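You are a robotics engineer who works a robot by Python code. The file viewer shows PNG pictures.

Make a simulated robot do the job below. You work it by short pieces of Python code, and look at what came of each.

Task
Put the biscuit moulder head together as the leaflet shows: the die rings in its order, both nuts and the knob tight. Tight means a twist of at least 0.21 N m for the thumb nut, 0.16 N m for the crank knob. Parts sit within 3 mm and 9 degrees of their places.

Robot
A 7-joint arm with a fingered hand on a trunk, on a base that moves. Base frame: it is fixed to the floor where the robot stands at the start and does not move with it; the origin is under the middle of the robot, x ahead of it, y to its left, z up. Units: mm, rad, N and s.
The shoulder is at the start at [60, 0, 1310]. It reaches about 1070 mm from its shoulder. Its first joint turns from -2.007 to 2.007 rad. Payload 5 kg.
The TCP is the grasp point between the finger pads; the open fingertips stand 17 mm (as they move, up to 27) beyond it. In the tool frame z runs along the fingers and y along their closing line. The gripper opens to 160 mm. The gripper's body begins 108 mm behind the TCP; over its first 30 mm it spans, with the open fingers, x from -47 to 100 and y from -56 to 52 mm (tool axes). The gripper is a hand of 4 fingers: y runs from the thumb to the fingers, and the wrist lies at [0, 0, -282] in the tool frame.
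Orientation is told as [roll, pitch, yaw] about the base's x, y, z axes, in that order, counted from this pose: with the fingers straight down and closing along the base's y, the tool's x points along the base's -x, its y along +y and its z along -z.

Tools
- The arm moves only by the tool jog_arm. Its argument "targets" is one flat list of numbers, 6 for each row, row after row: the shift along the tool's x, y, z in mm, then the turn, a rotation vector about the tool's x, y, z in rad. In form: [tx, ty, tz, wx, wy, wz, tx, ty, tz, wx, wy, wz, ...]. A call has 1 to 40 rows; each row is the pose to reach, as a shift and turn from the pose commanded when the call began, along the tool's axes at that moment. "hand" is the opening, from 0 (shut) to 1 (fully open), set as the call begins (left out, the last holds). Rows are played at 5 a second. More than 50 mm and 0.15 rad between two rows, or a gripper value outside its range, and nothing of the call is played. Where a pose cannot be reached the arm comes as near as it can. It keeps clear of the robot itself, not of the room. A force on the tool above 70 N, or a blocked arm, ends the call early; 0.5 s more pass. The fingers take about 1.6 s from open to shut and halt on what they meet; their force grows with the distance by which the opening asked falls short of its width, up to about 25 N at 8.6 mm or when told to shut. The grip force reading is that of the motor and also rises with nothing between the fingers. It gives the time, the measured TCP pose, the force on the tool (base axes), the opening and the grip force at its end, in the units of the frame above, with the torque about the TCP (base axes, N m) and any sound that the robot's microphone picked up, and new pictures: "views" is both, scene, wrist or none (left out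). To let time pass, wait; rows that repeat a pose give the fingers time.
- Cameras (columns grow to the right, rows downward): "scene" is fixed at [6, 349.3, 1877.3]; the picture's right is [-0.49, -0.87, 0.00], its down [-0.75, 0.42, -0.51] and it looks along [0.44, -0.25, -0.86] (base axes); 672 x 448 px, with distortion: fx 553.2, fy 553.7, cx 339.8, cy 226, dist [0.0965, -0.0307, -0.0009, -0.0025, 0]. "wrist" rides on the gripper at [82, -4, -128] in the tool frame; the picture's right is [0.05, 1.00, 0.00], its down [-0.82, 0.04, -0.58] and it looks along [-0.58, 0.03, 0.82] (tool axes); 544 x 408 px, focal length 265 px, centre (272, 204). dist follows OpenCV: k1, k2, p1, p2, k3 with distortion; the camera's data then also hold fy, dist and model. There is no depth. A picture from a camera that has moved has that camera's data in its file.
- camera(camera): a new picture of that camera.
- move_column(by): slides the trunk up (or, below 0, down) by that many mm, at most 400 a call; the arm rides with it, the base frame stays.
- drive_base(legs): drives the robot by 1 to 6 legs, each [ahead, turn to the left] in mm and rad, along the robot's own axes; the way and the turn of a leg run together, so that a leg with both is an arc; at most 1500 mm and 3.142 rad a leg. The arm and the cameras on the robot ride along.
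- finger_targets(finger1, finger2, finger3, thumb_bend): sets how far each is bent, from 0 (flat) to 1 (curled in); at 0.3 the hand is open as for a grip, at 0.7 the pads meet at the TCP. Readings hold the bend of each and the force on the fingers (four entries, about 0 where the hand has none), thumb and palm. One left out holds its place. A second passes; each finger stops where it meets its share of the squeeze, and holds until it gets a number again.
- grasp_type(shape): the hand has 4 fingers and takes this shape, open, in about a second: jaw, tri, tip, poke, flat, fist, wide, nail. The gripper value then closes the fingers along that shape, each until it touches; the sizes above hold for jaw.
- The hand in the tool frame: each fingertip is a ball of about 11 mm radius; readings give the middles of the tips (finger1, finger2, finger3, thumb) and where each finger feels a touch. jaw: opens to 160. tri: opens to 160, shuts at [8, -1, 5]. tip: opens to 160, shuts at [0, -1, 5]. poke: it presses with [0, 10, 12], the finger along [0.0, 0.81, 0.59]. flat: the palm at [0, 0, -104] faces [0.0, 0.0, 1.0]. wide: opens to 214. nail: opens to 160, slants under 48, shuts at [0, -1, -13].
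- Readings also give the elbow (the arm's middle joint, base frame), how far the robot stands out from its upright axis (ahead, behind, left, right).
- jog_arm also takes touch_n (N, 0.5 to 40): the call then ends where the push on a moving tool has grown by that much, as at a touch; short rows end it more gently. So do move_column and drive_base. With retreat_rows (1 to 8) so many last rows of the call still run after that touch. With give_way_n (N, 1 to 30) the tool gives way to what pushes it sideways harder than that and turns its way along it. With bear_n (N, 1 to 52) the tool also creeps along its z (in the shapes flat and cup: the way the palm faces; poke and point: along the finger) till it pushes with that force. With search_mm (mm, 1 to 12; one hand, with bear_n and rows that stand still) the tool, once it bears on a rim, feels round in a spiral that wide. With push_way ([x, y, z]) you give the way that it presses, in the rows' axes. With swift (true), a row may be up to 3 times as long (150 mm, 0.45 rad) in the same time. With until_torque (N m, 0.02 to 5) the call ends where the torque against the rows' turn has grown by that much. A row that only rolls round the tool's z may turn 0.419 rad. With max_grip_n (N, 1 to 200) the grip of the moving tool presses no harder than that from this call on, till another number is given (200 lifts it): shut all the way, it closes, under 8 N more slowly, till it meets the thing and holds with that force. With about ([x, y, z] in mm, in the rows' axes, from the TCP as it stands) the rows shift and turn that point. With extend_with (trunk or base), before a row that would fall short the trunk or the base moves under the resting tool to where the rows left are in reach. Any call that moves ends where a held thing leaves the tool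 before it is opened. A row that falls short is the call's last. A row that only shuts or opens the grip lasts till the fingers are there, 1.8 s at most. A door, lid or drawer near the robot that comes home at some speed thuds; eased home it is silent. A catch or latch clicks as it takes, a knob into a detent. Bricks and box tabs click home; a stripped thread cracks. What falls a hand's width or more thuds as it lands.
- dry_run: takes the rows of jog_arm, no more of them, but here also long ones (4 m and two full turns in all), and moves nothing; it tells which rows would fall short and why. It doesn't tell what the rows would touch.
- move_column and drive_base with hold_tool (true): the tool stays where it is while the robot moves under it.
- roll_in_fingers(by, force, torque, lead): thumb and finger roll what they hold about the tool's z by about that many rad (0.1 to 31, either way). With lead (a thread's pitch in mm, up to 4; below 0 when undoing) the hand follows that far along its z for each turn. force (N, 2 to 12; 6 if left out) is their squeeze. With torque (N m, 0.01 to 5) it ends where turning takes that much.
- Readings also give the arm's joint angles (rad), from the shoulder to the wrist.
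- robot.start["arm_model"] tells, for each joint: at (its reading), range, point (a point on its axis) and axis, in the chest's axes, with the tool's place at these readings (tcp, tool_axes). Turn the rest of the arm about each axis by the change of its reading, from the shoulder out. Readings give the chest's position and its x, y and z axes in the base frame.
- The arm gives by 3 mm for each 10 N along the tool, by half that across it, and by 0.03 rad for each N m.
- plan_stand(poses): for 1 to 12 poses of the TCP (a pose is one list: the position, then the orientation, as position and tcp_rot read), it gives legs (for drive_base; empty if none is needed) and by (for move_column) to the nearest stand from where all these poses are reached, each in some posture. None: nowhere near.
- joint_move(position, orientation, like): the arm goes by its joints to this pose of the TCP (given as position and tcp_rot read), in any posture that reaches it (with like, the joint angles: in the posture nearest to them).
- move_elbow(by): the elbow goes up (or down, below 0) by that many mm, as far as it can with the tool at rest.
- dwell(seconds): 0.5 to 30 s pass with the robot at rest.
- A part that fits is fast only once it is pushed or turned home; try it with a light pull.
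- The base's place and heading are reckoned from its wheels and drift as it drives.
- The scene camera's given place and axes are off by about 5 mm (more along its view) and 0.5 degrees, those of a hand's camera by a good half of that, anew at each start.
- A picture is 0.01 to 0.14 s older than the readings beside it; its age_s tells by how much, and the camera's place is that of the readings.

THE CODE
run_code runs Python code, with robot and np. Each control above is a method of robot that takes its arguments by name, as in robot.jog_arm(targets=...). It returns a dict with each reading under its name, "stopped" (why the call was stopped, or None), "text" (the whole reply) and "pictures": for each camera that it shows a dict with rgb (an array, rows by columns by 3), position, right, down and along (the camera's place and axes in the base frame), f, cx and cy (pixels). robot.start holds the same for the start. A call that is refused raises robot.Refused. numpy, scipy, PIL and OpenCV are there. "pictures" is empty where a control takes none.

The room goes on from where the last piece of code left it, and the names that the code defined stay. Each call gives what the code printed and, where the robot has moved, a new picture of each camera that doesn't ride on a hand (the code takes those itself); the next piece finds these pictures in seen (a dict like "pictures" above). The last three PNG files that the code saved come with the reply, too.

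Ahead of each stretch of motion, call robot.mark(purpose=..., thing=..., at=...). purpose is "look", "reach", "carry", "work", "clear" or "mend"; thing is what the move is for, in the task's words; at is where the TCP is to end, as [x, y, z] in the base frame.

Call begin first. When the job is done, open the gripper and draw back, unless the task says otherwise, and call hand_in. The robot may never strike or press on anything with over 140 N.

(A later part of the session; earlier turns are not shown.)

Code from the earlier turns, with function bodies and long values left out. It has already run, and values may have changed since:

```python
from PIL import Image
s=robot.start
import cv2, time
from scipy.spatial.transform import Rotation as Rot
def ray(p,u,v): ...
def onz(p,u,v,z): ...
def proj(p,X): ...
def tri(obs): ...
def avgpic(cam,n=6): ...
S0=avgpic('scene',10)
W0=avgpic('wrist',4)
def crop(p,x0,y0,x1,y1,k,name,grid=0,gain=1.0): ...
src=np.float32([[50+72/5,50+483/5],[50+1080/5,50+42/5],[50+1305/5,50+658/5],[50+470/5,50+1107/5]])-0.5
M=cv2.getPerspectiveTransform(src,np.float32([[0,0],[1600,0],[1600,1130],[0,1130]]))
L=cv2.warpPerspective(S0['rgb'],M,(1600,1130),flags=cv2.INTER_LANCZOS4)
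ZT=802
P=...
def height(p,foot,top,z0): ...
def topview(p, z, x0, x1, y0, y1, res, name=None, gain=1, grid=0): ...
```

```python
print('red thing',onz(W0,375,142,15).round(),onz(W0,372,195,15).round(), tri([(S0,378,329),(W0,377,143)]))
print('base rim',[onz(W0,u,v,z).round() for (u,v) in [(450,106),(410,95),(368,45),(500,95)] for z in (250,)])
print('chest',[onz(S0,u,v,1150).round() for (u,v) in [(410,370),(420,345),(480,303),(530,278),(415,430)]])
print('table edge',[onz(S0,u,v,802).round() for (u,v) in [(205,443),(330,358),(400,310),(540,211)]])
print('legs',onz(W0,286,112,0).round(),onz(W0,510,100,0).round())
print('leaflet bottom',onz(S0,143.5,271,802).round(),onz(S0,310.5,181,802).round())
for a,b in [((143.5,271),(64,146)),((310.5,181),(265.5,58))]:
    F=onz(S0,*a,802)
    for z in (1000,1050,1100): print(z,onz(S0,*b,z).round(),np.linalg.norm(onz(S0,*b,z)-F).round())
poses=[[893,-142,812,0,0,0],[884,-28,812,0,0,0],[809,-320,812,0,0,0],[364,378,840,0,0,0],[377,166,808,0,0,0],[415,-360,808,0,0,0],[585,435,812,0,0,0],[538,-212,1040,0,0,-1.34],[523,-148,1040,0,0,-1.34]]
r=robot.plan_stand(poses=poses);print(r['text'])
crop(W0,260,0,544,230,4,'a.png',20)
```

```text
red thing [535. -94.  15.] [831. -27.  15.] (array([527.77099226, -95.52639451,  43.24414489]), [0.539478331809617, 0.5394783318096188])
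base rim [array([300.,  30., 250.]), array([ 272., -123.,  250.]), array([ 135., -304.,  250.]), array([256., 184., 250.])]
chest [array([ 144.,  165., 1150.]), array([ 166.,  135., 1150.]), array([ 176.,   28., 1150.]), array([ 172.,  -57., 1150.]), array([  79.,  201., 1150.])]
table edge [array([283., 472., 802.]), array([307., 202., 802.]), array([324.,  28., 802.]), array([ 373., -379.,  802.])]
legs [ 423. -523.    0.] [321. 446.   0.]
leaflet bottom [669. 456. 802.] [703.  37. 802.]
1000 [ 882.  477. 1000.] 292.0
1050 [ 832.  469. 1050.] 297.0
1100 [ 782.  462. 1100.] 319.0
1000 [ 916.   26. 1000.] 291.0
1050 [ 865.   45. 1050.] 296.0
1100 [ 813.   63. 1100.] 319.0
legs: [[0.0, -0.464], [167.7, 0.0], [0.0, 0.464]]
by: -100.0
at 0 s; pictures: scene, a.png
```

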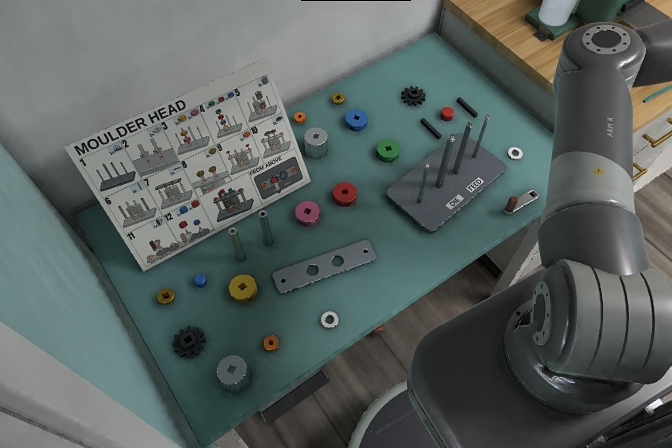

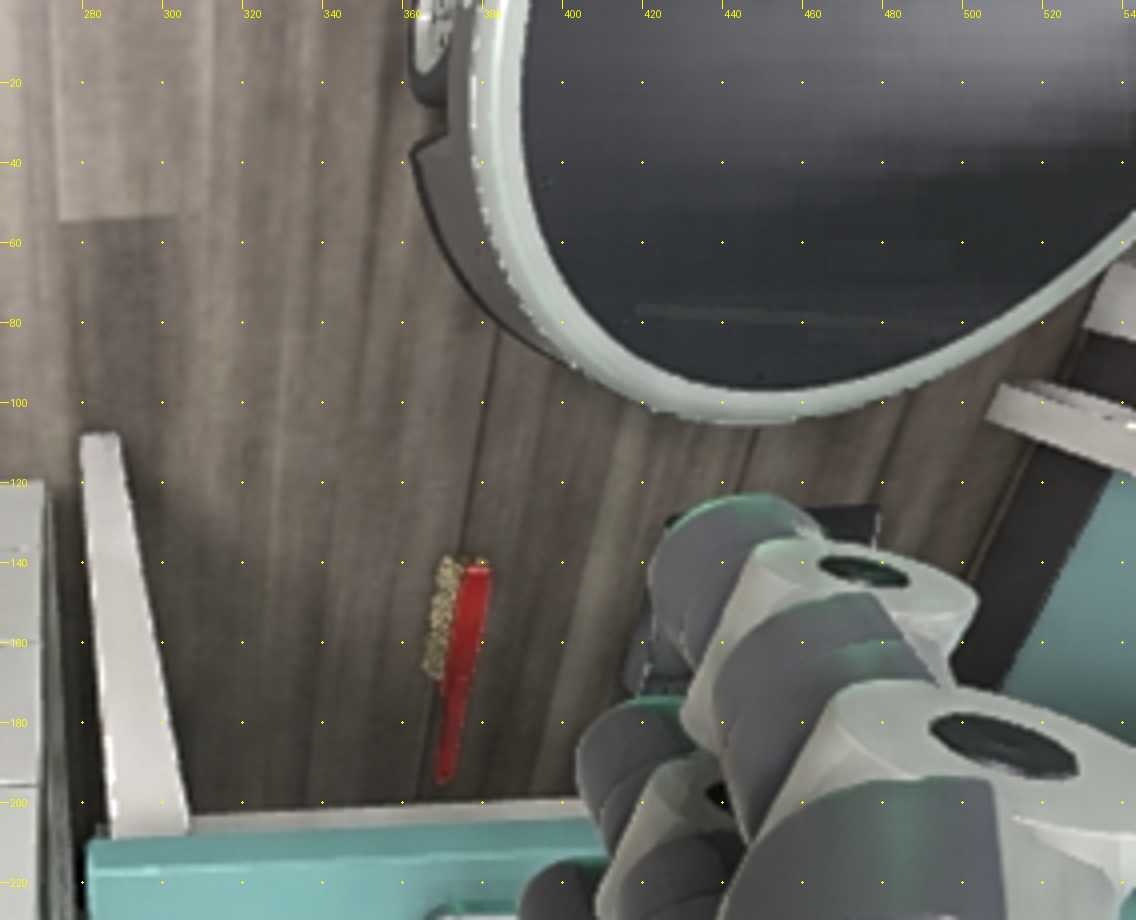

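```python
R0=np.diag([-1.,1,-1])
def Rm(rpy): return Rot.from_euler('xyz',rpy).as_matrix()@R0
def Ryaw(deg): return Rm([0,0,np.radians(deg)])
def rpy(R): return Rot.from_matrix(R@R0.T).as_euler('xyz')
class St: pass
st=St(); st.p=np.array(s['position'],float); st.R=Rm([0,0,0.0015]); st.r=s; st.log=[]; st.pics={}
def rows_from(poses):
    out=[]
    for p,R in poses:
        out+=list(st.R.T@(np.array(p)-st.p))+list(Rot.from_matrix(st.R.T@R).as_rotvec())
    return [float(round(x,5)) for x in out]
def path(wps,step=42,rstep=0.135,blend=40,ease=True):
    """wps: list of (p,R). rounded corners, even rows, eased ends"""
    P=[st.p.copy()]+[np.array(w[0],float) for w in wps]; Rs=[st.R]+[w[1] for w in wps]
    cost=[max(np.linalg.norm(P[i+1]-P[i])/step,Rot.from_matrix(Rs[i].T@Rs[i+1]).magnitude()/rstep,1e-3) for i in range(len(wps))]
    S=np.r_[0,np.cumsum(cost)]
    def at(x):
        x=min(max(x,0),S[-1]);i=min(np.searchsorted(S,x,side='right')-1,len(wps)-1);f=(x-S[i])/cost[i]
        return P[i]+(P[i+1]-P[i])*f, Rs[i]@Rot.from_rotvec(Rot.from_matrix(Rs[i].T@Rs[i+1]).as_rotvec()*f).as_matrix()
    def atb(x):
        for i in range(1,len(wps)):
            b=min(blend/step,cost[i-1]*0.45,cost[i]*0.45)
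            if b>0 and abs(x-S[i])<b:
                t=(x-S[i]+b)/(2*b);a,Ra=at(S[i]-b);c,Rc=at(S[i]+b)
                pp=(1-t)**2*a+2*t*(1-t)*P[i]+t*t*c
                return pp,at(x)[1]
        return at(x)
    T=S[-1]
    if ease and T>1.2:
        n=int(np.ceil(T+1.0)); w=np.ones(n); w[0]=0.6; w[-1]=0.4
    else:
        n=int(np.ceil(T)); w=np.ones(n)
    xs=np.cumsum(w)/w.sum()*T
    return [atb(x) for x in xs]
def show(r,full=False):
    print('t',r['t'],'pos',r['position'],'rpy(deg)',np.degrees(r['tcp_rot']).round(1),'F',r['wrist_force'],'M',r['moment'],'w',r['gripper_width'],'gf',r['finger_force'],'stop',r['stopped'])
    if full: print(r['text'])
    else:
        keys=('t:','position','tcp_rot','wrist_force','moment','gripper_width','finger_force','shape','bend','finger forces','fingertips','joint angles','elbow','trunk travel','robot x','stands out','chest')
        ex=[l for l in r['text'].split('\n') if not l.startswith(keys)]
        if ex: print('  ',' | '.join(ex))
def jog(poses,sync=None,quiet=False,**kw):
    r=robot.jog_arm(targets=rows_from(poses),**kw)
    st.r=r
    pm=np.array(r['position'],float);Rmm=Rm(r['tcp_rot'])
    pe,Re=np.array(poses[-1][0],float),poses[-1][1]
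    if r['stopped'] or sync or any(k in kw for k in('bear_n','give_way_n','search_mm')) or np.linalg.norm(pm-pe)>4:
        st.p=pm; st.R=Re if Rot.from_matrix(Re.T@Rmm).magnitude()<0.012 else Rmm
    else: st.p=pe; st.R=Re
    st.log.append((r['t'],st.p.copy(),pm,r['tcp_rot']))
    if not quiet: show(r)
    return r
def go(wps,step=42,rstep=0.135,blend=40,**kw):
    return jog(path(wps,step,rstep,blend),**kw)
def dry(wps):
    print(robot.dry_run(targets=rows_from(wps))['text'])
def wpic(name,n=3,save='w.png',k=2):
    p=avgpic('wrist',n); p['tcp']=np.array(st.r['position'],float); p['R']=Rm(st.r['tcp_rot']); p['tips']=np.array(st.r['fingertips']); st.pics[name]=p
    if save: Image.fromarray(p['rgb']).resize((544*k,408*k),Image.BICUBIC).save(save)
    return p
W0['tcp']=np.array(s['position']);W0['R']=Rm(s['tcp_rot']);st.pics['W0']=W0
for z in (880,900,920,950): print(z,onz(S0,450,3,z).round(),onz(S0,553,85,z).round(),'|',onz(W0,272,262,z).round(),onz(W0,275,350,z).round())
dry([([400,-470,1080],Ryaw(50)),([531,-431,1000],Ryaw(103)),([531,-431,815],Ryaw(103)),([531,-431,1030],Ryaw(103)),([551,-267,1030],Ryaw(103)),([551,-267,900],Ryaw(103)),([551,-267,1030],Ryaw(103)),([377,166,1000],Ryaw(103)),([377,166,812],Ryaw(103))])
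crop(S0,420,0,620,160,6,'a.png',10)
```

```text
880 [ 982. -540.  880.] [ 613. -584.  880.] | [ 429. -586.  880.] [ 740. -563.  880.]
900 [ 963. -522.  900.] [ 601. -565.  900.] | [ 408. -587.  900.] [ 699. -565.  900.]
920 [ 943. -504.  920.] [ 589. -546.  920.] | [ 386. -589.  920.] [ 657. -568.  920.]
950 [ 914. -478.  950.] [ 570. -518.  950.] | [ 353. -590.  950.] [ 595. -572.  950.]
every row is in reach
fingertips at the last pose, as now bent (base frame): [[295.0, 117.0, 805.0], [288.0, 146.0, 805.0], [282.0, 175.0, 805.0], [466.0, 187.0, 808.0]]
at 0 s; pictures: scene, a.png
```

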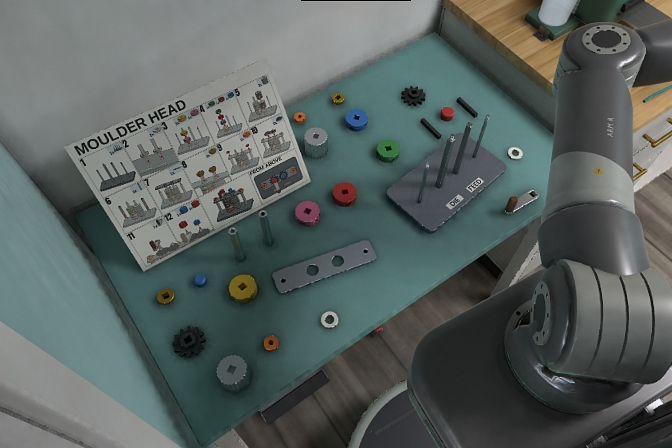

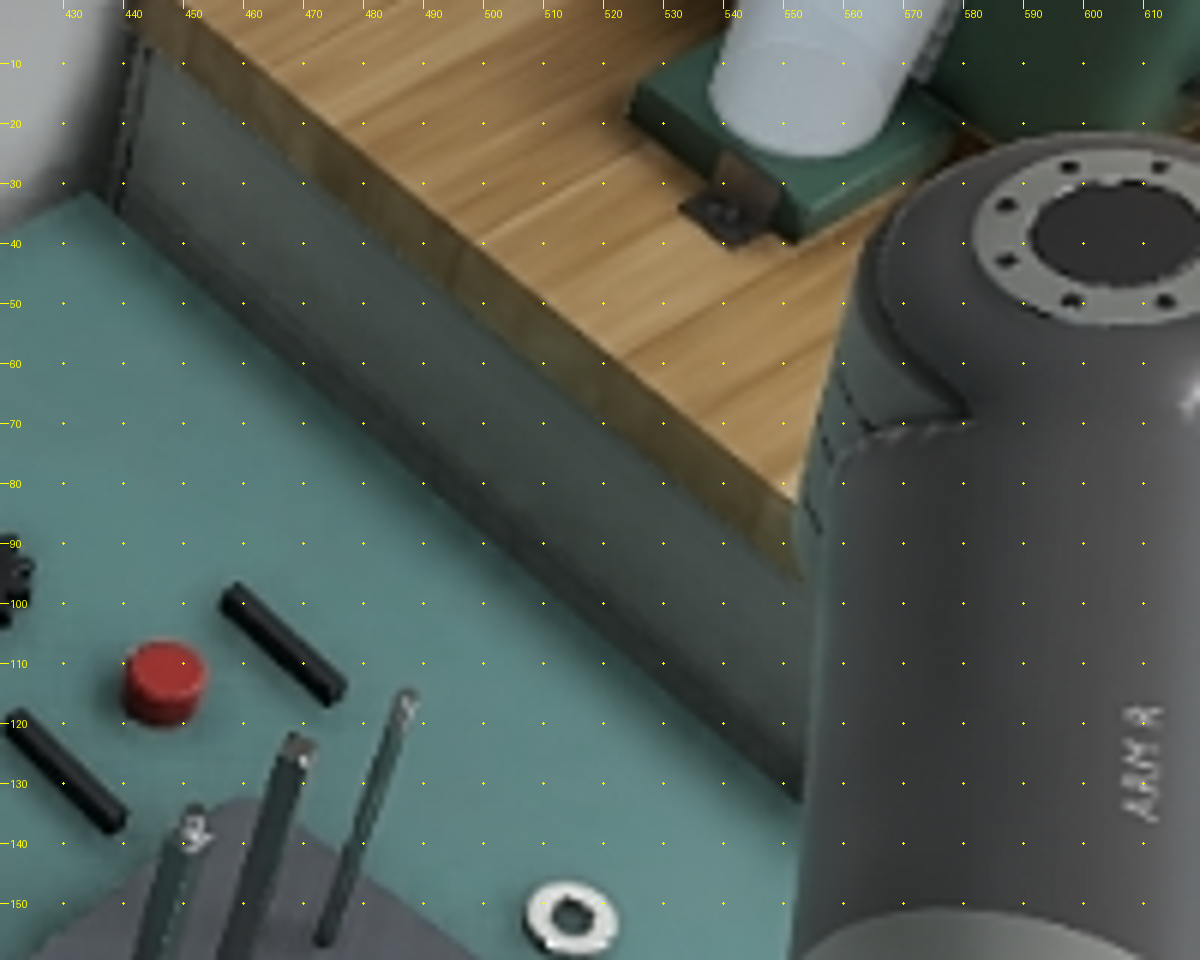

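```python
robot.mark(purpose='reach',thing='washer (right)',at=[531,-431,806])
r=robot.grasp_type(shape='nail'); show(r,True)
r=go([([440,-460,1075],Ryaw(70))],hand=46/160); show(r,True)
p=wpic('a1')
```

```text
t 0.9 pos [158.2, -599.8, 1073.7] rpy(deg) [0.  0.  0.1] F [-0.2, -0.7, 0.0] M [-0.02, 0.01, 0.05] w 160.0 gf 0.1 stop None
t: 0.9
position: [158.2, -599.8, 1073.7]
tcp_rot: [0.0, 0.0, 0.002]
wrist_force: [-0.2, -0.7, 0.0]
moment: [-0.02, 0.01, 0.05]
gripper_width: 160.0
finger_force: 0.1
shape: nail
bend: [0.03, 0.3, 0.03, 0.25]
finger forces: [0.0, 0.0, 0.1, 0.0, 0.0, 0.0]
fingertips: [[29.6, 121.9, -11.5], [-0.2, 90.2, 7.5], [-30.2, 122.9, -12.0], [0.3, -92.5, 4.2]]
joint angles: [0.628, 1.607, -1.712, 1.564, 0.88, 2.121, 1.796]
elbow: [347.0, -258.4, 1303.5]
trunk travel left (down, up): [-919.0, 71.0]
robot x, y, heading: [-2.3, 1.3, 0.003]
stands out: [428.0, 302.0, 345.0, 709.0]
chest position: [-0.6, -0.2, 1309.3]
chest axes: [[1.0, 0.0, 0.0], [0.0, 1.0, 0.0002], [0.0, -0.0002, 1.0]]
t 3.6 pos [439.7, -460.4, 1073.8] rpy(deg) [ 0.3  0.  70.1] F [-0.4, -0.7, -1.0] M [-0.02, -0.01, 0.02] w 47.6 gf 0.0 stop None
   joints allow a turn about the tool's z of: [2.269, -5.76]
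t 3.6 pos [439.7, -460.4, 1073.8] rpy(deg) [ 0.3  0.  70.1] F [-0.4, -0.7, -1.0] M [-0.02, -0.01, 0.02] w 47.6 gf 0.0 stop None
t: 3.6
position: [439.7, -460.4, 1073.8]
tcp_rot: [0.005, 0.0, 1.223]
wrist_force: [-0.4, -0.7, -1.0]
moment: [-0.02, -0.01, 0.02]
gripper_width: 47.6
finger_force: 0.0
shape: nail
bend: [0.04, 0.63, 0.04, 0.46]
finger forces: [0.0, 0.1, 0.1, 0.0, 0.1, 0.0]
fingertips: [[29.8, 120.8, -10.7], [0.2, 33.0, -11.9], [-29.7, 121.4, -10.6], [0.4, -34.9, -14.1]]
joint angles: [0.07, 1.482, -1.597, 1.602, 0.843, 1.946, 1.183]
elbow: [443.1, -67.0, 1346.3]
joints allow a turn about the tool's z of: [2.269, -5.76]
trunk travel left (down, up): [-919.0, 71.0]
robot x, y, heading: [-2.3, 1.3, 0.003]
stands out: [535.0, 302.0, 345.0, 566.0]
chest position: [-0.2, -0.2, 1308.6]
chest axes: [[1.0, -0.0001, -0.0001], [0.0001, 1.0, 0.0], [0.0001, 0.0, 1.0]]
at 4 s; pictures: scene, w.png
```

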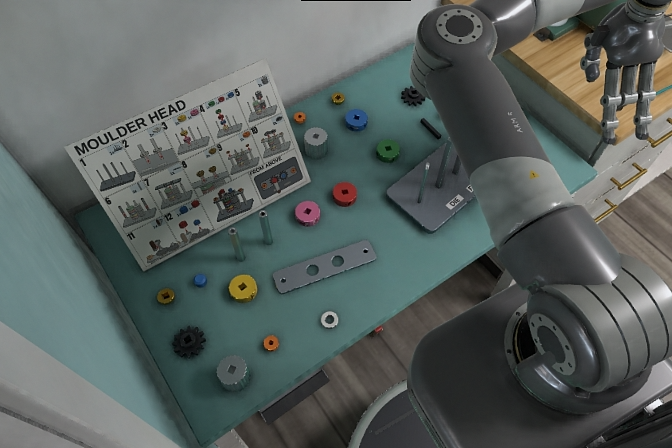

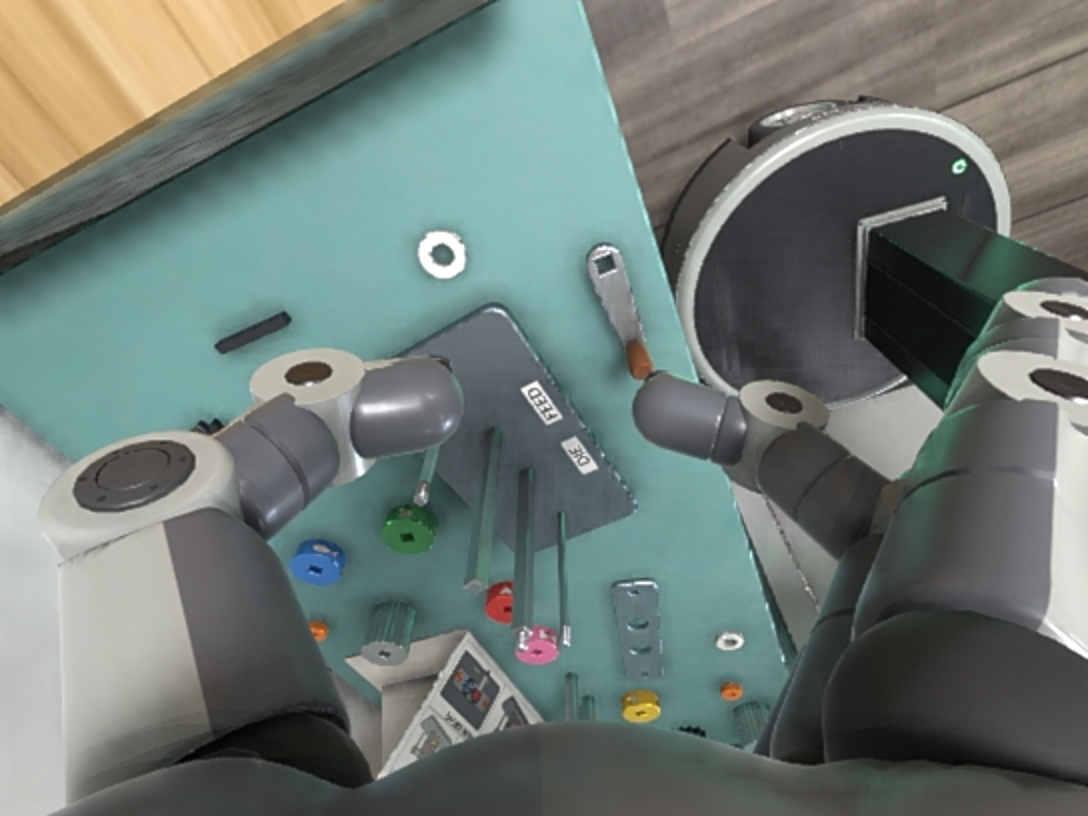

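```python
p=wpic('a1',8,save=None)
crop(p,190,100,350,345,6,'a.png',10)
crop(seen['scene'],560,0,672,160,6,'b.png',10,1.5)
print({k:v for k,v in p.items() if k not in('rgb',)})
```

```text
{'position': array([ 417. , -539.9, 1201.4]), 'right': array([-0.9562,  0.2928,  0.0043]), 'down': array([0.2412, 0.7791, 0.5787]), 'along': array([ 0.1661,  0.5543, -0.8155]), 'f': 265.1, 'cx': 272.0, 'cy': 204.0, 'age_s': 0.044, 'std': np.float64(3.959232317521849), 'tcp': array([ 439.7, -460.4, 1073.8]), 'R': array([[-0.34082691, -0.94011431, -0.00470061],
       [-0.94012607,  0.34082265,  0.00170413],
       [ 0.        ,  0.00499998, -0.9999875 ]]), 'tips': array([[ 29.8, 120.8, -10.7],
       [  0.2,  33. , -11.9],
       [-29.7, 121.4, -10.6],
       [  0.4, -34.9, -14.1]])}
at 4 s; pictures: a.png, b.png
```

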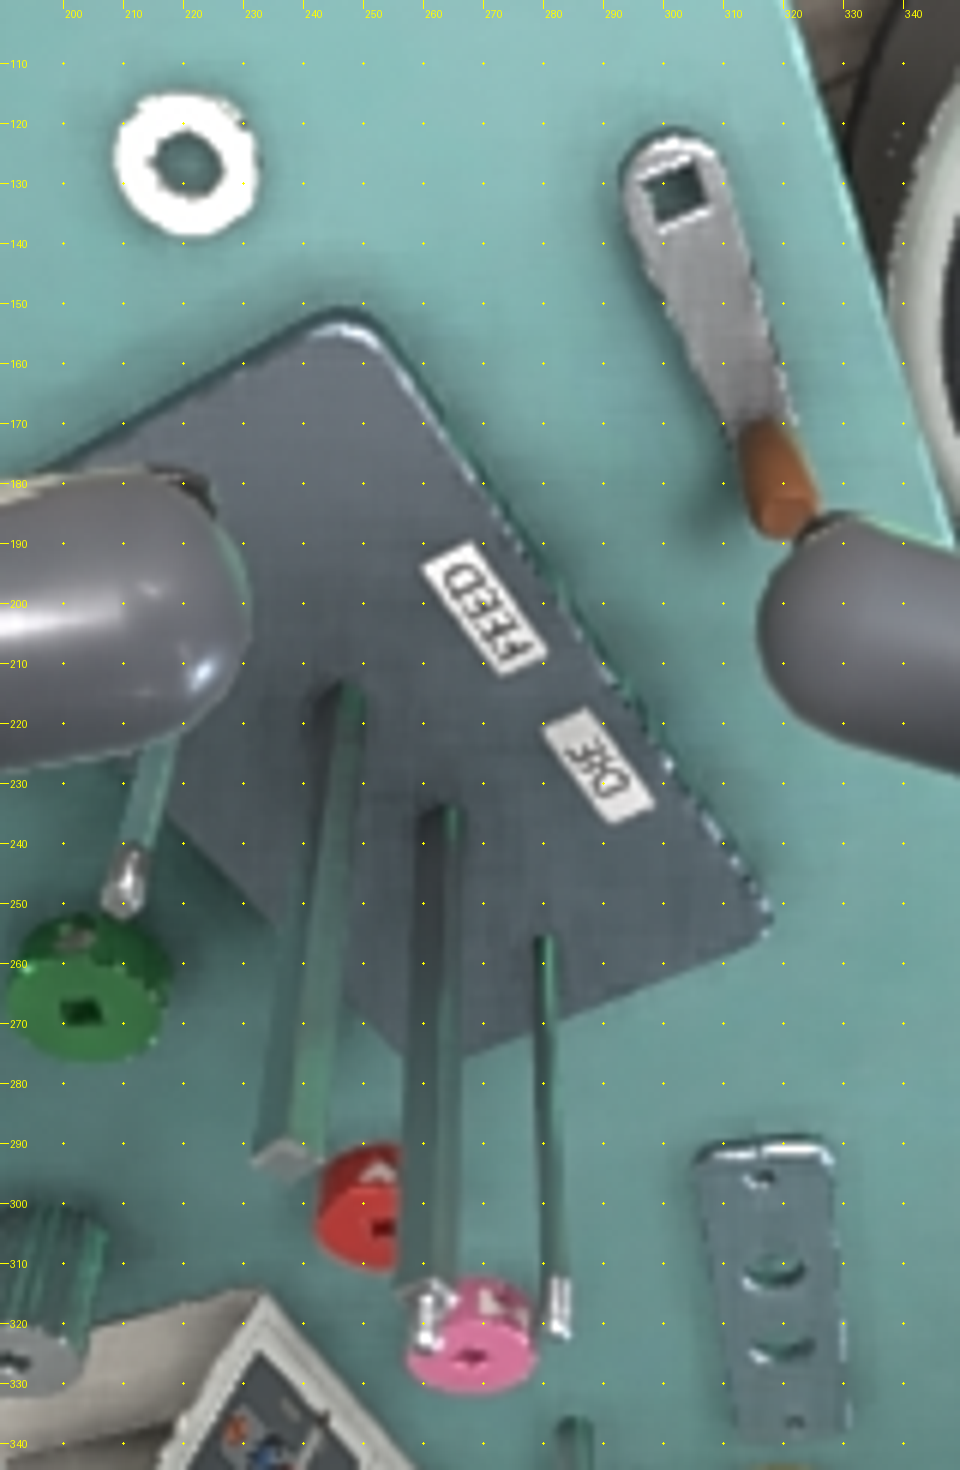

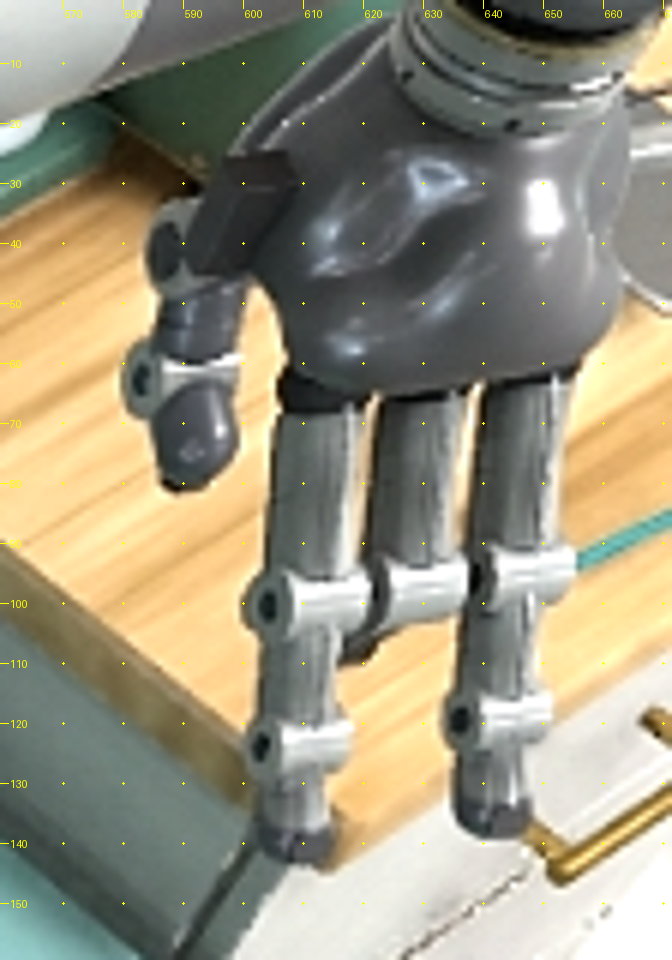

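```python
print(onz(st.pics['a1'],220.6,127.3,808))
r=go([([525,-434,1010],Ryaw(104)),([531,-431,930],Ryaw(110))])
p=wpic('a2',8)
print(r['joint angles'])
```

```text
[ 529.65418141 -431.08289482  808.        ]
t 5.7 pos [529.2, -431.6, 929.8] rpy(deg) [-1.000e-01  0.000e+00  1.098e+02] F [-0.5, 0.4, 0.0] M [0.03, -0.03, 0.02] w 47.7 gf 0.1 stop None
   joints allow a turn about the tool's z of: [2.269, -5.236]
[0.03, 1.656, -1.429, 1.41, 1.117, 1.703, 0.826]
at 6 s; pictures: scene, w.png
```

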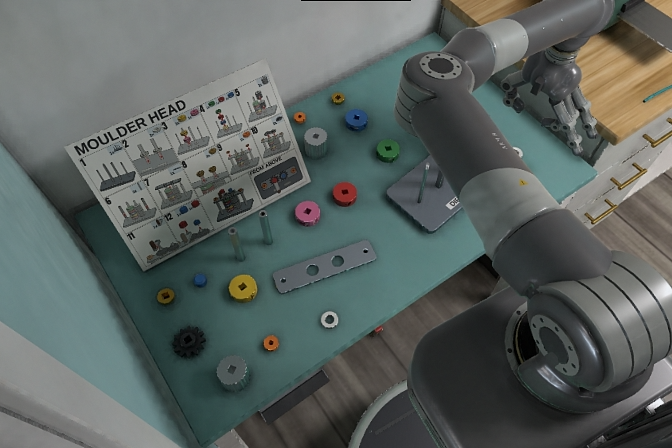

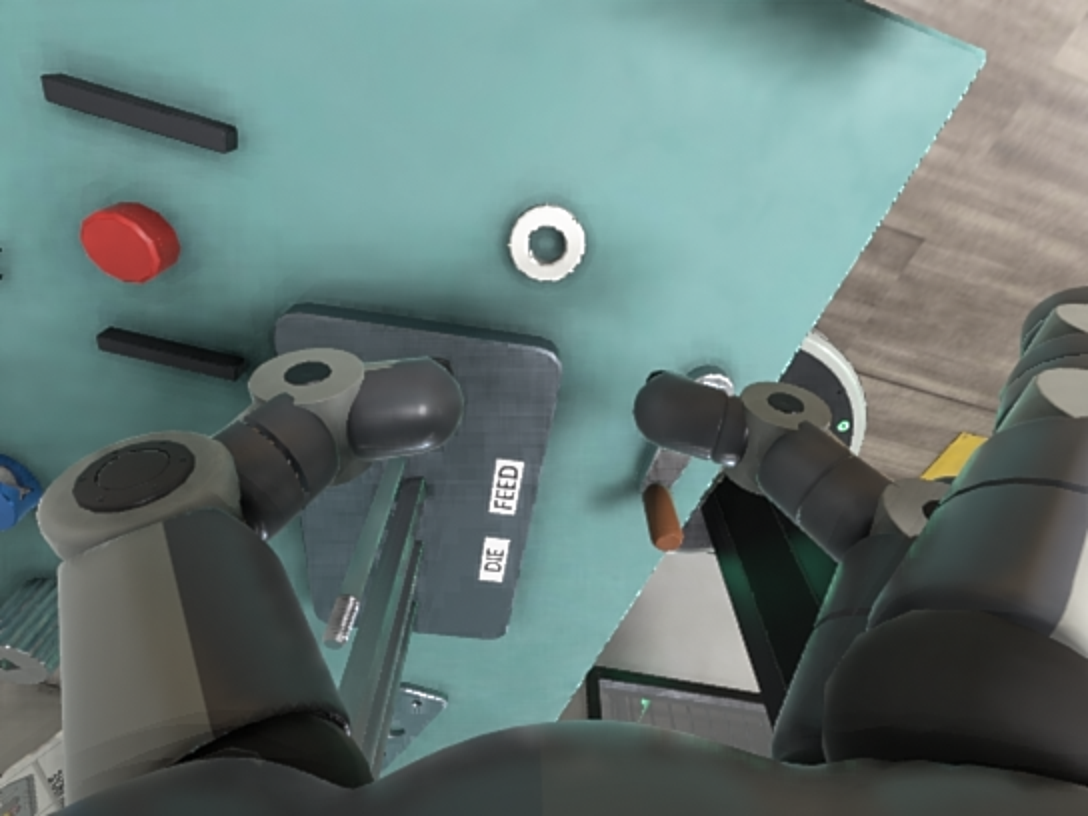

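```python
p=st.pics['a2']
crop(p,150,190,360,340,7,'a.png',10,1.3)
crop(p,10,20,310,200,5,'b.png',10,1.2)
crop(S0,410,105,520,215,12,'c.png',5,1.3)
```

```text
at 6 s; pictures: a.png, b.png, c.png
```

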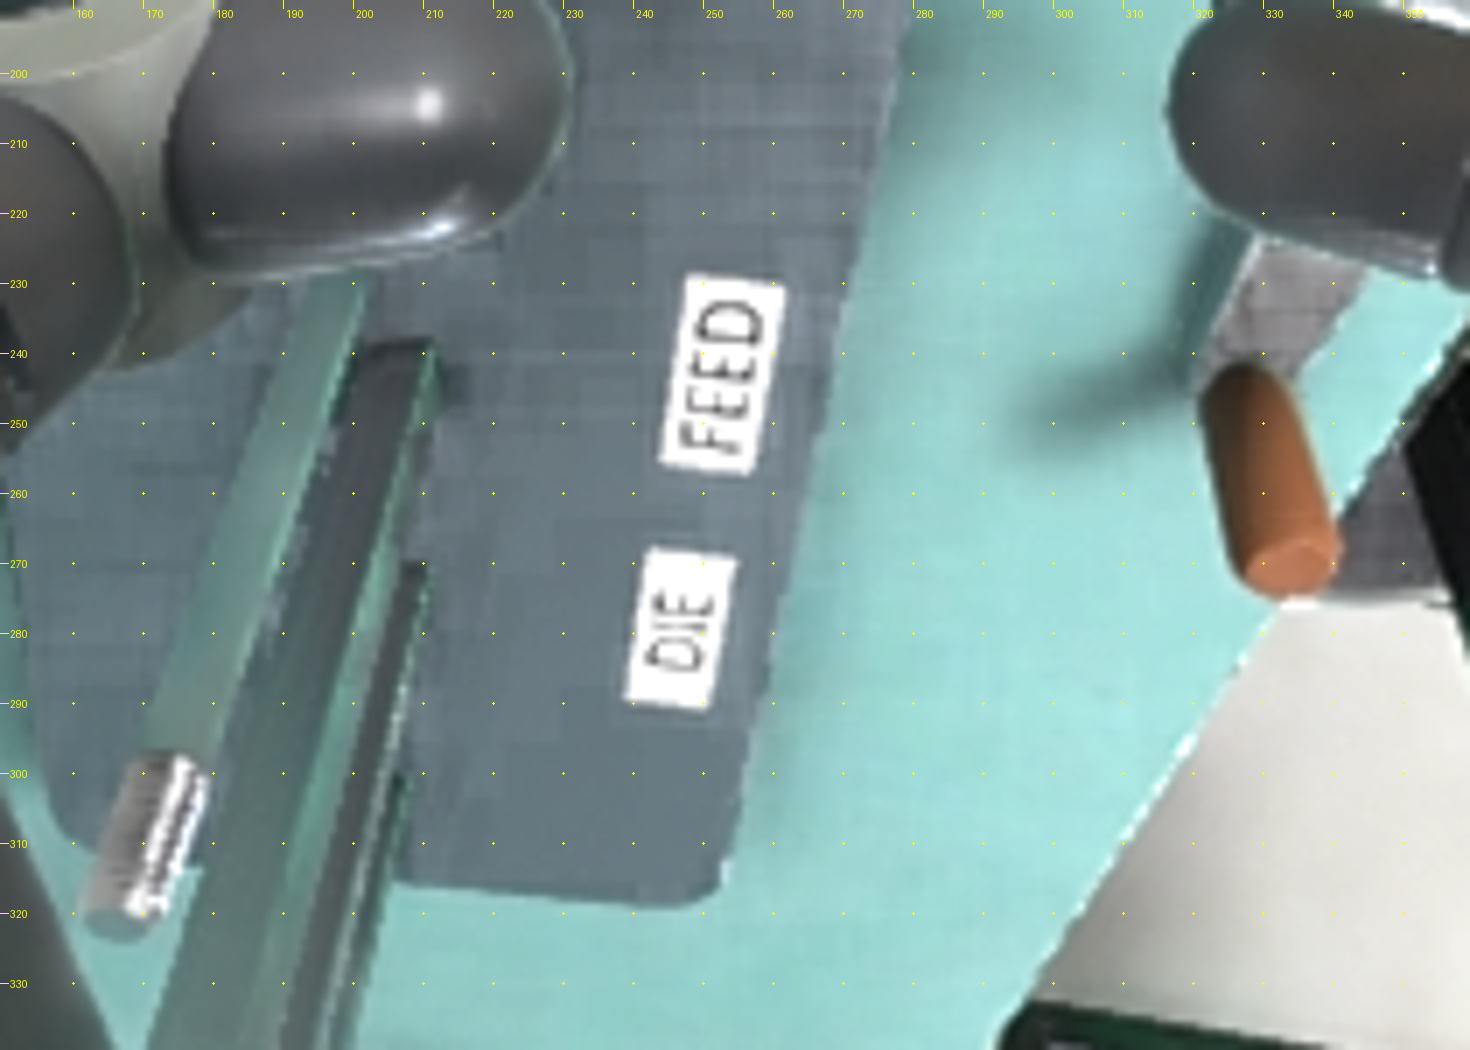

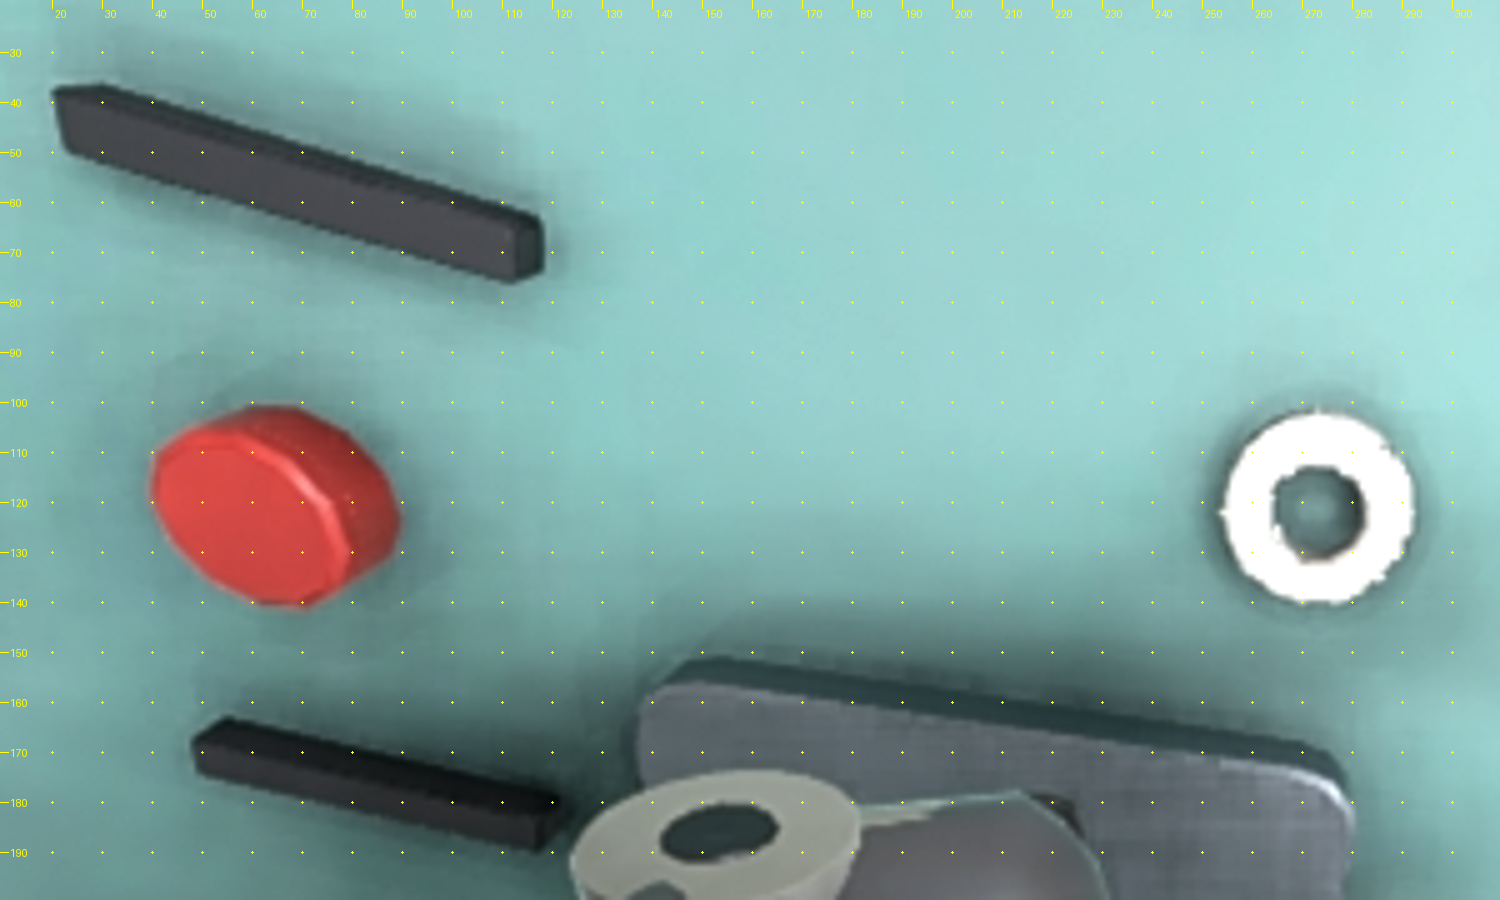

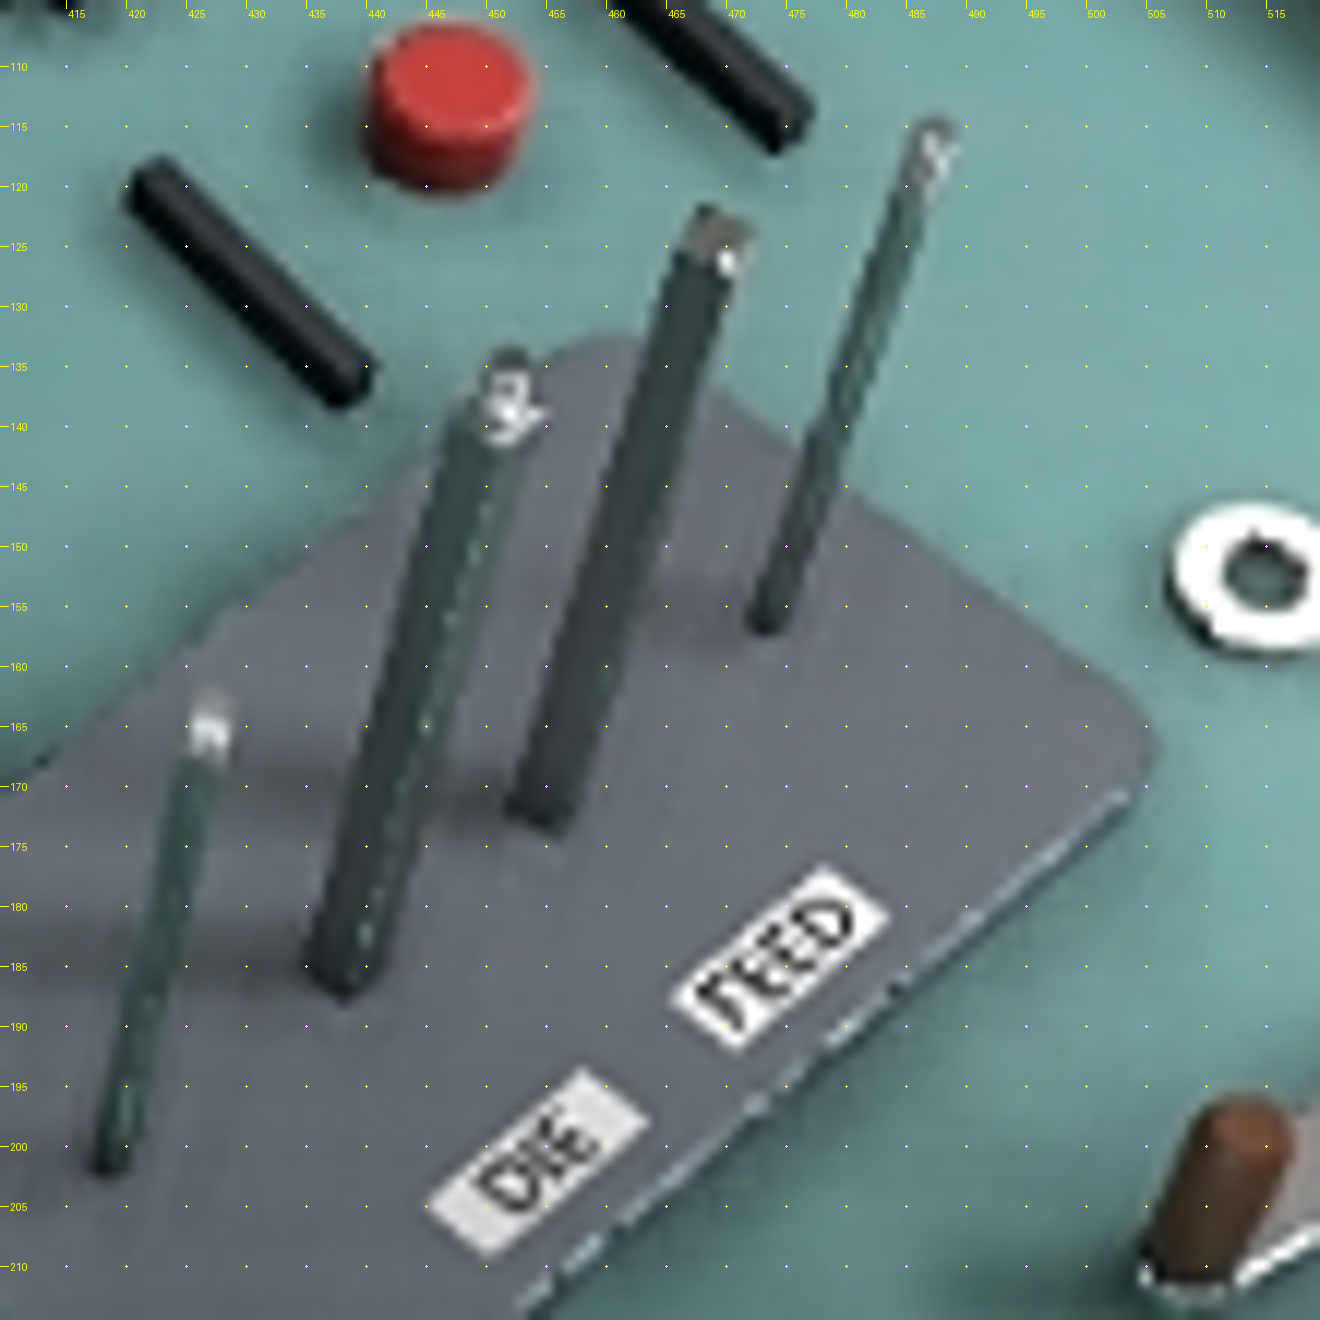

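```python
from scipy.optimize import least_squares
st.pics['S0']=S0
OBS={'S0':{'F1':(478.1,176.4),'F2':(483.6,180.9),'F3':(470.8,192.1),'F4':(465.2,187.7),'D1':(458,193.5),'D2':(463.6,197.9),'D3':(450.3,209.2),'D4':(444.9,204.8),
 'sR':(487.6,116),'handle':(513.7,199),'feed':(469.2,124.3),'dietip':(452,134.8),'sL':(427.2,163.3),'washerR':(514.8,152.3),'knob':(447.2,111.5),'gearA':(413.6,91.5),'crankhole':(532.8,193.5),'green':(387.8,147.9),'pink':(306.8,210.6),'red':(344.4,191.2),'washerL':(329,319),'yellow':(241.8,286),'blue':(356,116.9),'rollA':(315.3,135.6)},
'W0':{'washerR':(339.9,270.8),'knob':(355,322),'gearA':(360.5,342),'crankhole':(373.5,233.5)},
'a1':{'F1':(259.8,193.5),'F2':(267.7,189.7),'F3':(280.7,208.3),'F4':(273.3,212.2),'D1':(280,221),'D2':(287,217.3),'D3':(298.7,233.3),'D4':(291.7,236.8),'handle':(320.3,185.3),'washerR':(220.6,127.3),'crankhole':(302.3,132),'green':(203,268.3),'pink':(268,325.5),'red':(253.5,304),'sR':(209.8,250),'sL':(282.8,321),'dietip':(261.3,323),'feed':(237.2,292.5),'blue':(157.5,284.2),'rollA':(191.7,326.5),'washerL':(364.7,320.2),'yellow':(320,354.5)},
'a2':{'F1':(247.8,228.5),'F2':(261.8,230.4),'F3':(257.2,257.3),'F4':(243.6,255.5),'D1':(242,267.5),'D2':(254.8,269.2),'D3':(250.4,291),'D4':(238.5,289.3),'sR':(166.2,320),'handle':(334.3,270.5),'washerR':(273.3,121.7),'knob':(59.5,124.3)}}
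cal={'w':np.zeros(6),'s':np.zeros(6)}
def cor(p,c=None,d=None):
    """corrected camera: c = shift (camera axes) and turn (camera axes); d = per picture pose error"""
    if c is None: c=cal['s'] if 'dist' in p else cal['w']
    C=np.stack([p['right'],p['down'],p['along']],1).astype(float)
    U,_,Vt=np.linalg.svd(C);C=U@Vt
    q=dict(p);pos=np.array(p['position'],float)+C@c[:3];C=C@Rot.from_rotvec(c[3:6]).as_matrix()
    if d is not None:
        Rd=Rot.from_rotvec(d[3:]).as_matrix();pos=p['tcp']+d[:3]+Rd@(pos-p['tcp']);C=Rd@C
    q['position']=pos;q['right'],q['down'],q['along']=C.T
    return q
def BA(verbose=True,sig=0.4):
    names=sorted({n for o in OBS.values() for n in o if sum(n in oo for oo in OBS.values())>1})
    wp=[k for k in OBS if 'dist' not in st.pics[k]]
    X0=[tri([(cor(st.pics[k]),*o[n]) for k,o in OBS.items() if n in o])[0] for n in names]
    x0=np.r_[cal['w'],cal['s'],np.zeros(6*len(wp)),np.ravel(X0)]
    def res(x,detail=False):
        X=dict(zip(names,x[12+6*len(wp):].reshape(-1,3)));out=[];det={}
        for k,o in OBS.items():
            p=st.pics[k]
            q=cor(p,x[6:12]) if 'dist' in p else cor(p,x[:6],x[12+6*wp.index(k):18+6*wp.index(k)])
            ns=[n for n in o if n in X]
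            if not ns: continue
            e=proj(q,[X[n] for n in ns])-np.array([o[n] for n in ns]);out.append(e.ravel()/sig);det[k]=dict(zip(ns,e.round(1).tolist()))
        out+=[x[:3]/2.5,x[3:6]/0.005,x[6:9]/5,x[9:12]/0.009,x[12:12+6*len(wp)]/np.tile([.3,.3,.3,.001,.001,.001],len(wp))]
        return (X,det) if detail else np.concatenate(out)
    sol=least_squares(res,x0,loss='soft_l1',f_scale=1.5,x_scale='jac')
    cal['w']=sol.x[:6];cal['s']=sol.x[6:12]
    X,det=res(sol.x,True);C=np.linalg.inv(sol.jac.T@sol.jac);sd=np.sqrt(np.diag(C))
    if verbose:
        print('w',cal['w'].round(4),sd[:6].round(4));print('s',cal['s'].round(4))
        for i,n in enumerate(names): print(n,X[n].round(1),sd[12+6*len(wp)+3*i:][:3].round(1))
        for k in det: print(k,'rms',np.sqrt(np.mean(np.square(list(det[k].values())))).round(2),{n:e for n,e in det[k].items() if max(map(abs,e))>0.8})
    return X
X=BA()
q=cor(st.pics['a2']);p=st.pics['a2']
for t in p['tips'][[1,3]]: print(proj(p,p['tcp']+p['R']@t),proj(q,p['tcp']+p['R']@t))
```

```text
w [-0.7434  0.2549 -0.7022  0.0022 -0.0016  0.0046] [1.4294 1.8722 2.1037 0.0029 0.0031 0.003 ]
s [ 3.6650e-01  1.2358e+00  2.8609e+00  3.0000e-04  2.2000e-03 -3.0000e-03]
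D1 [ 494.1 -239.3  817.2] [1.1 1.2 3. ]
D2 [ 478.  -243.7  817.9] [1.1 1.1 2.9]
D3 [ 467.6 -199.2  818.6] [1.1 1.2 3. ]
D4 [ 483.7 -195.   817.9] [1.2 1.2 3. ]
F1 [ 510.  -307.7  818. ] [1.1 1.1 3. ]
F2 [ 493.9 -311.3  818.2] [1.  1.  2.9]
F3 [ 483.1 -267.   818.5] [1.1 1.1 2.9]
F4 [ 499.6 -262.7  817.9] [1.1 1.1 2.9]
blue [ 805.5 -149.4  819.8] [2.1 2.1 3.6]
crankhole [ 413.6 -390.3  812.3] [1.1 0.8 2.9]
dietip [ 534.4 -212.2  996.5] [1.2 1.4 2.7]
feed [ 549.2 -268.6  982.5] [1.1 1.3 2.7]
gearA [ 808.  -321.9  819.1] [2.2 2.  3.5]
green [ 684.3 -167.4  820.7] [1.7 1.7 3.3]
handle [ 406.7 -316.6  854.8] [1.1 0.9 2.8]
knob [ 710.1 -359.4  818.1] [1.5 1.5 3.2]
pink [621.1  85.6 819.8] [2.1 2.1 3.5]
red [625.7 -14.3 819.8] [1.8 1.9 3.4]
rollA [777.8 -20.7 853. ] [2.1 2.2 3.5]
sL [ 520.  -148.6  959.8] [1.2 1.4 2.8]
sR [ 563.8 -332.2  960.1] [1.1 1.2 2.6]
washerL [375.8 163.  805.9] [2.  2.1 3.4]
washerR [ 529.8 -432.8  807.7] [1.1 1.  3. ]
yellow [523.8 287.9 816.5] [2.5 2.5 3.8]
S0 rms 0.17 {}
W0 rms 0.15 {}
a1 rms 0.2 {}
a2 rms 0.16 {}
[[333.97988537 206.81480446]] [[335.51945835 206.64249703]]
[[205.84292156 203.60545298]] [[208.05314129 204.02577435]]
at 6 s; pictures: none, as the robot has not moved
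```

```python
R=Ryaw(110)
tgt=np.array([529.8,-432.6,828])-R@np.array([0,-1,0])
r=go([(tgt,R)])
p=wpic('a3',6)
```

```text
t 7.0 pos [529.2, -431.9, 827.7] rpy(deg) [-1.000e-01  0.000e+00  1.098e+02] F [-0.3, 0.5, -0.1] M [0.03, 0.0, -0.01] w 47.7 gf 0.1 stop None
   joints allow a turn about the tool's z of: [2.094, -5.236]
at 7 s; pictures: scene, w.png
```

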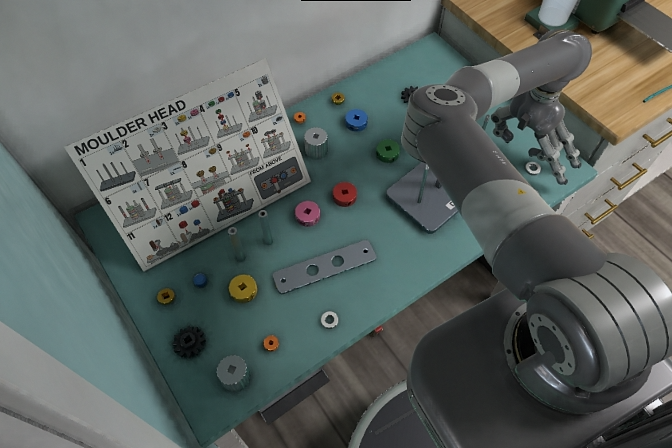

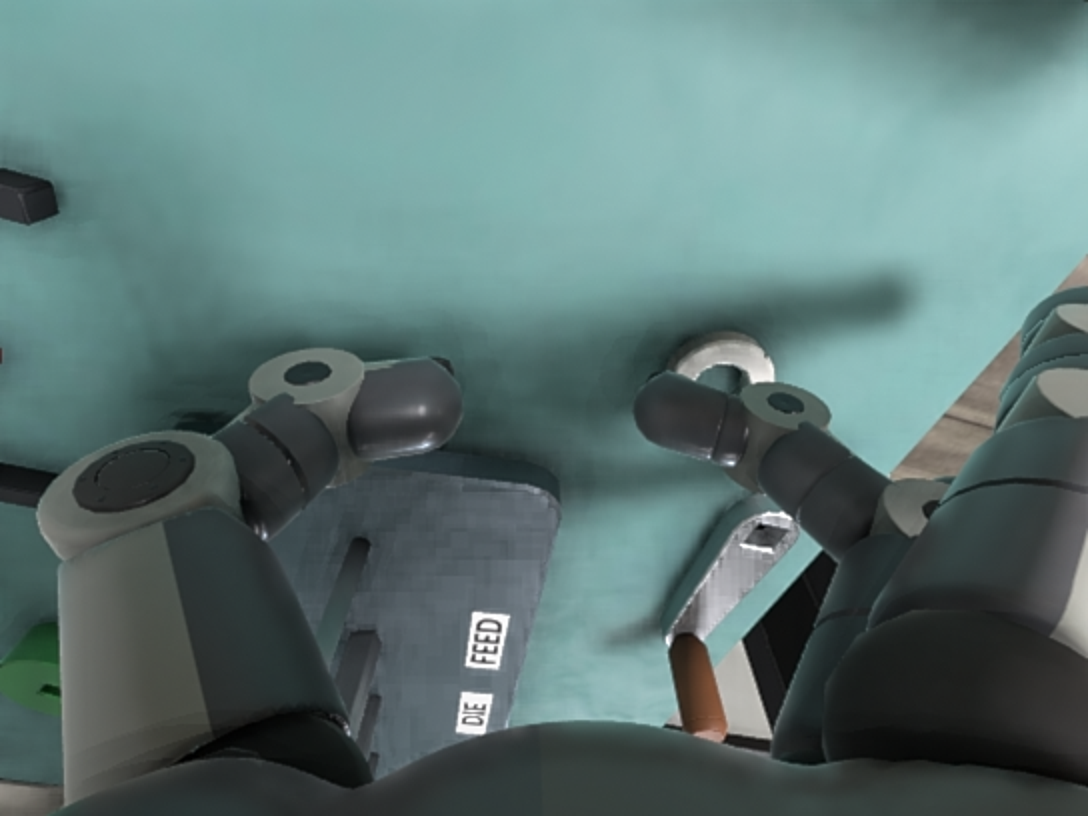

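```python
S1=avgpic('scene',6);st.pics['S1']=S1
p=st.pics['a3']
crop(p,220,150,420,385,6,'a.png',10,1.1)
crop(S1,480,90,600,210,9,'b.png',10,1.3)
d=np.abs(S1['rgb'].astype(int)-S0['rgb'].astype(int)).sum(2)
Image.fromarray(np.clip(d*3,0,255).astype(np.uint8)).resize((1344,896)).save('c.png')
print(st.r['text'])
```

```text
t: 7.0
position: [529.2, -431.9, 827.7]
tcp_rot: [-0.001, 0.0, 1.916]
wrist_force: [-0.3, 0.5, -0.1]
moment: [0.03, 0.0, -0.01]
gripper_width: 47.7
finger_force: 0.1
shape: nail
bend: [0.01, 0.63, 0.01, 0.46]
finger forces: [0.0, 0.0, 0.1, 0.0, 0.1, 0.1]
fingertips: [[29.7, 125.3, -15.0], [0.2, 33.0, -11.9], [-30.7, 124.9, -15.2], [0.4, -34.9, -14.1]]
joint angles: [0.066, 1.794, -1.363, 1.311, 1.278, 1.569, 0.911]
elbow: [431.3, -62.1, 1215.8]
joints allow a turn about the tool's z of: [2.094, -5.236]
trunk travel left (down, up): [-919.0, 71.0]
robot x, y, heading: [-2.3, 1.3, 0.003]
stands out: [622.0, 302.0, 345.0, 535.0]
chest position: [0.3, -0.3, 1309.3]
chest axes: [[1.0, 0.0, -0.0002], [0.0, 1.0, 0.0], [0.0002, 0.0, 1.0]]
at 7 s; pictures: a.png, b.png, c.png
```

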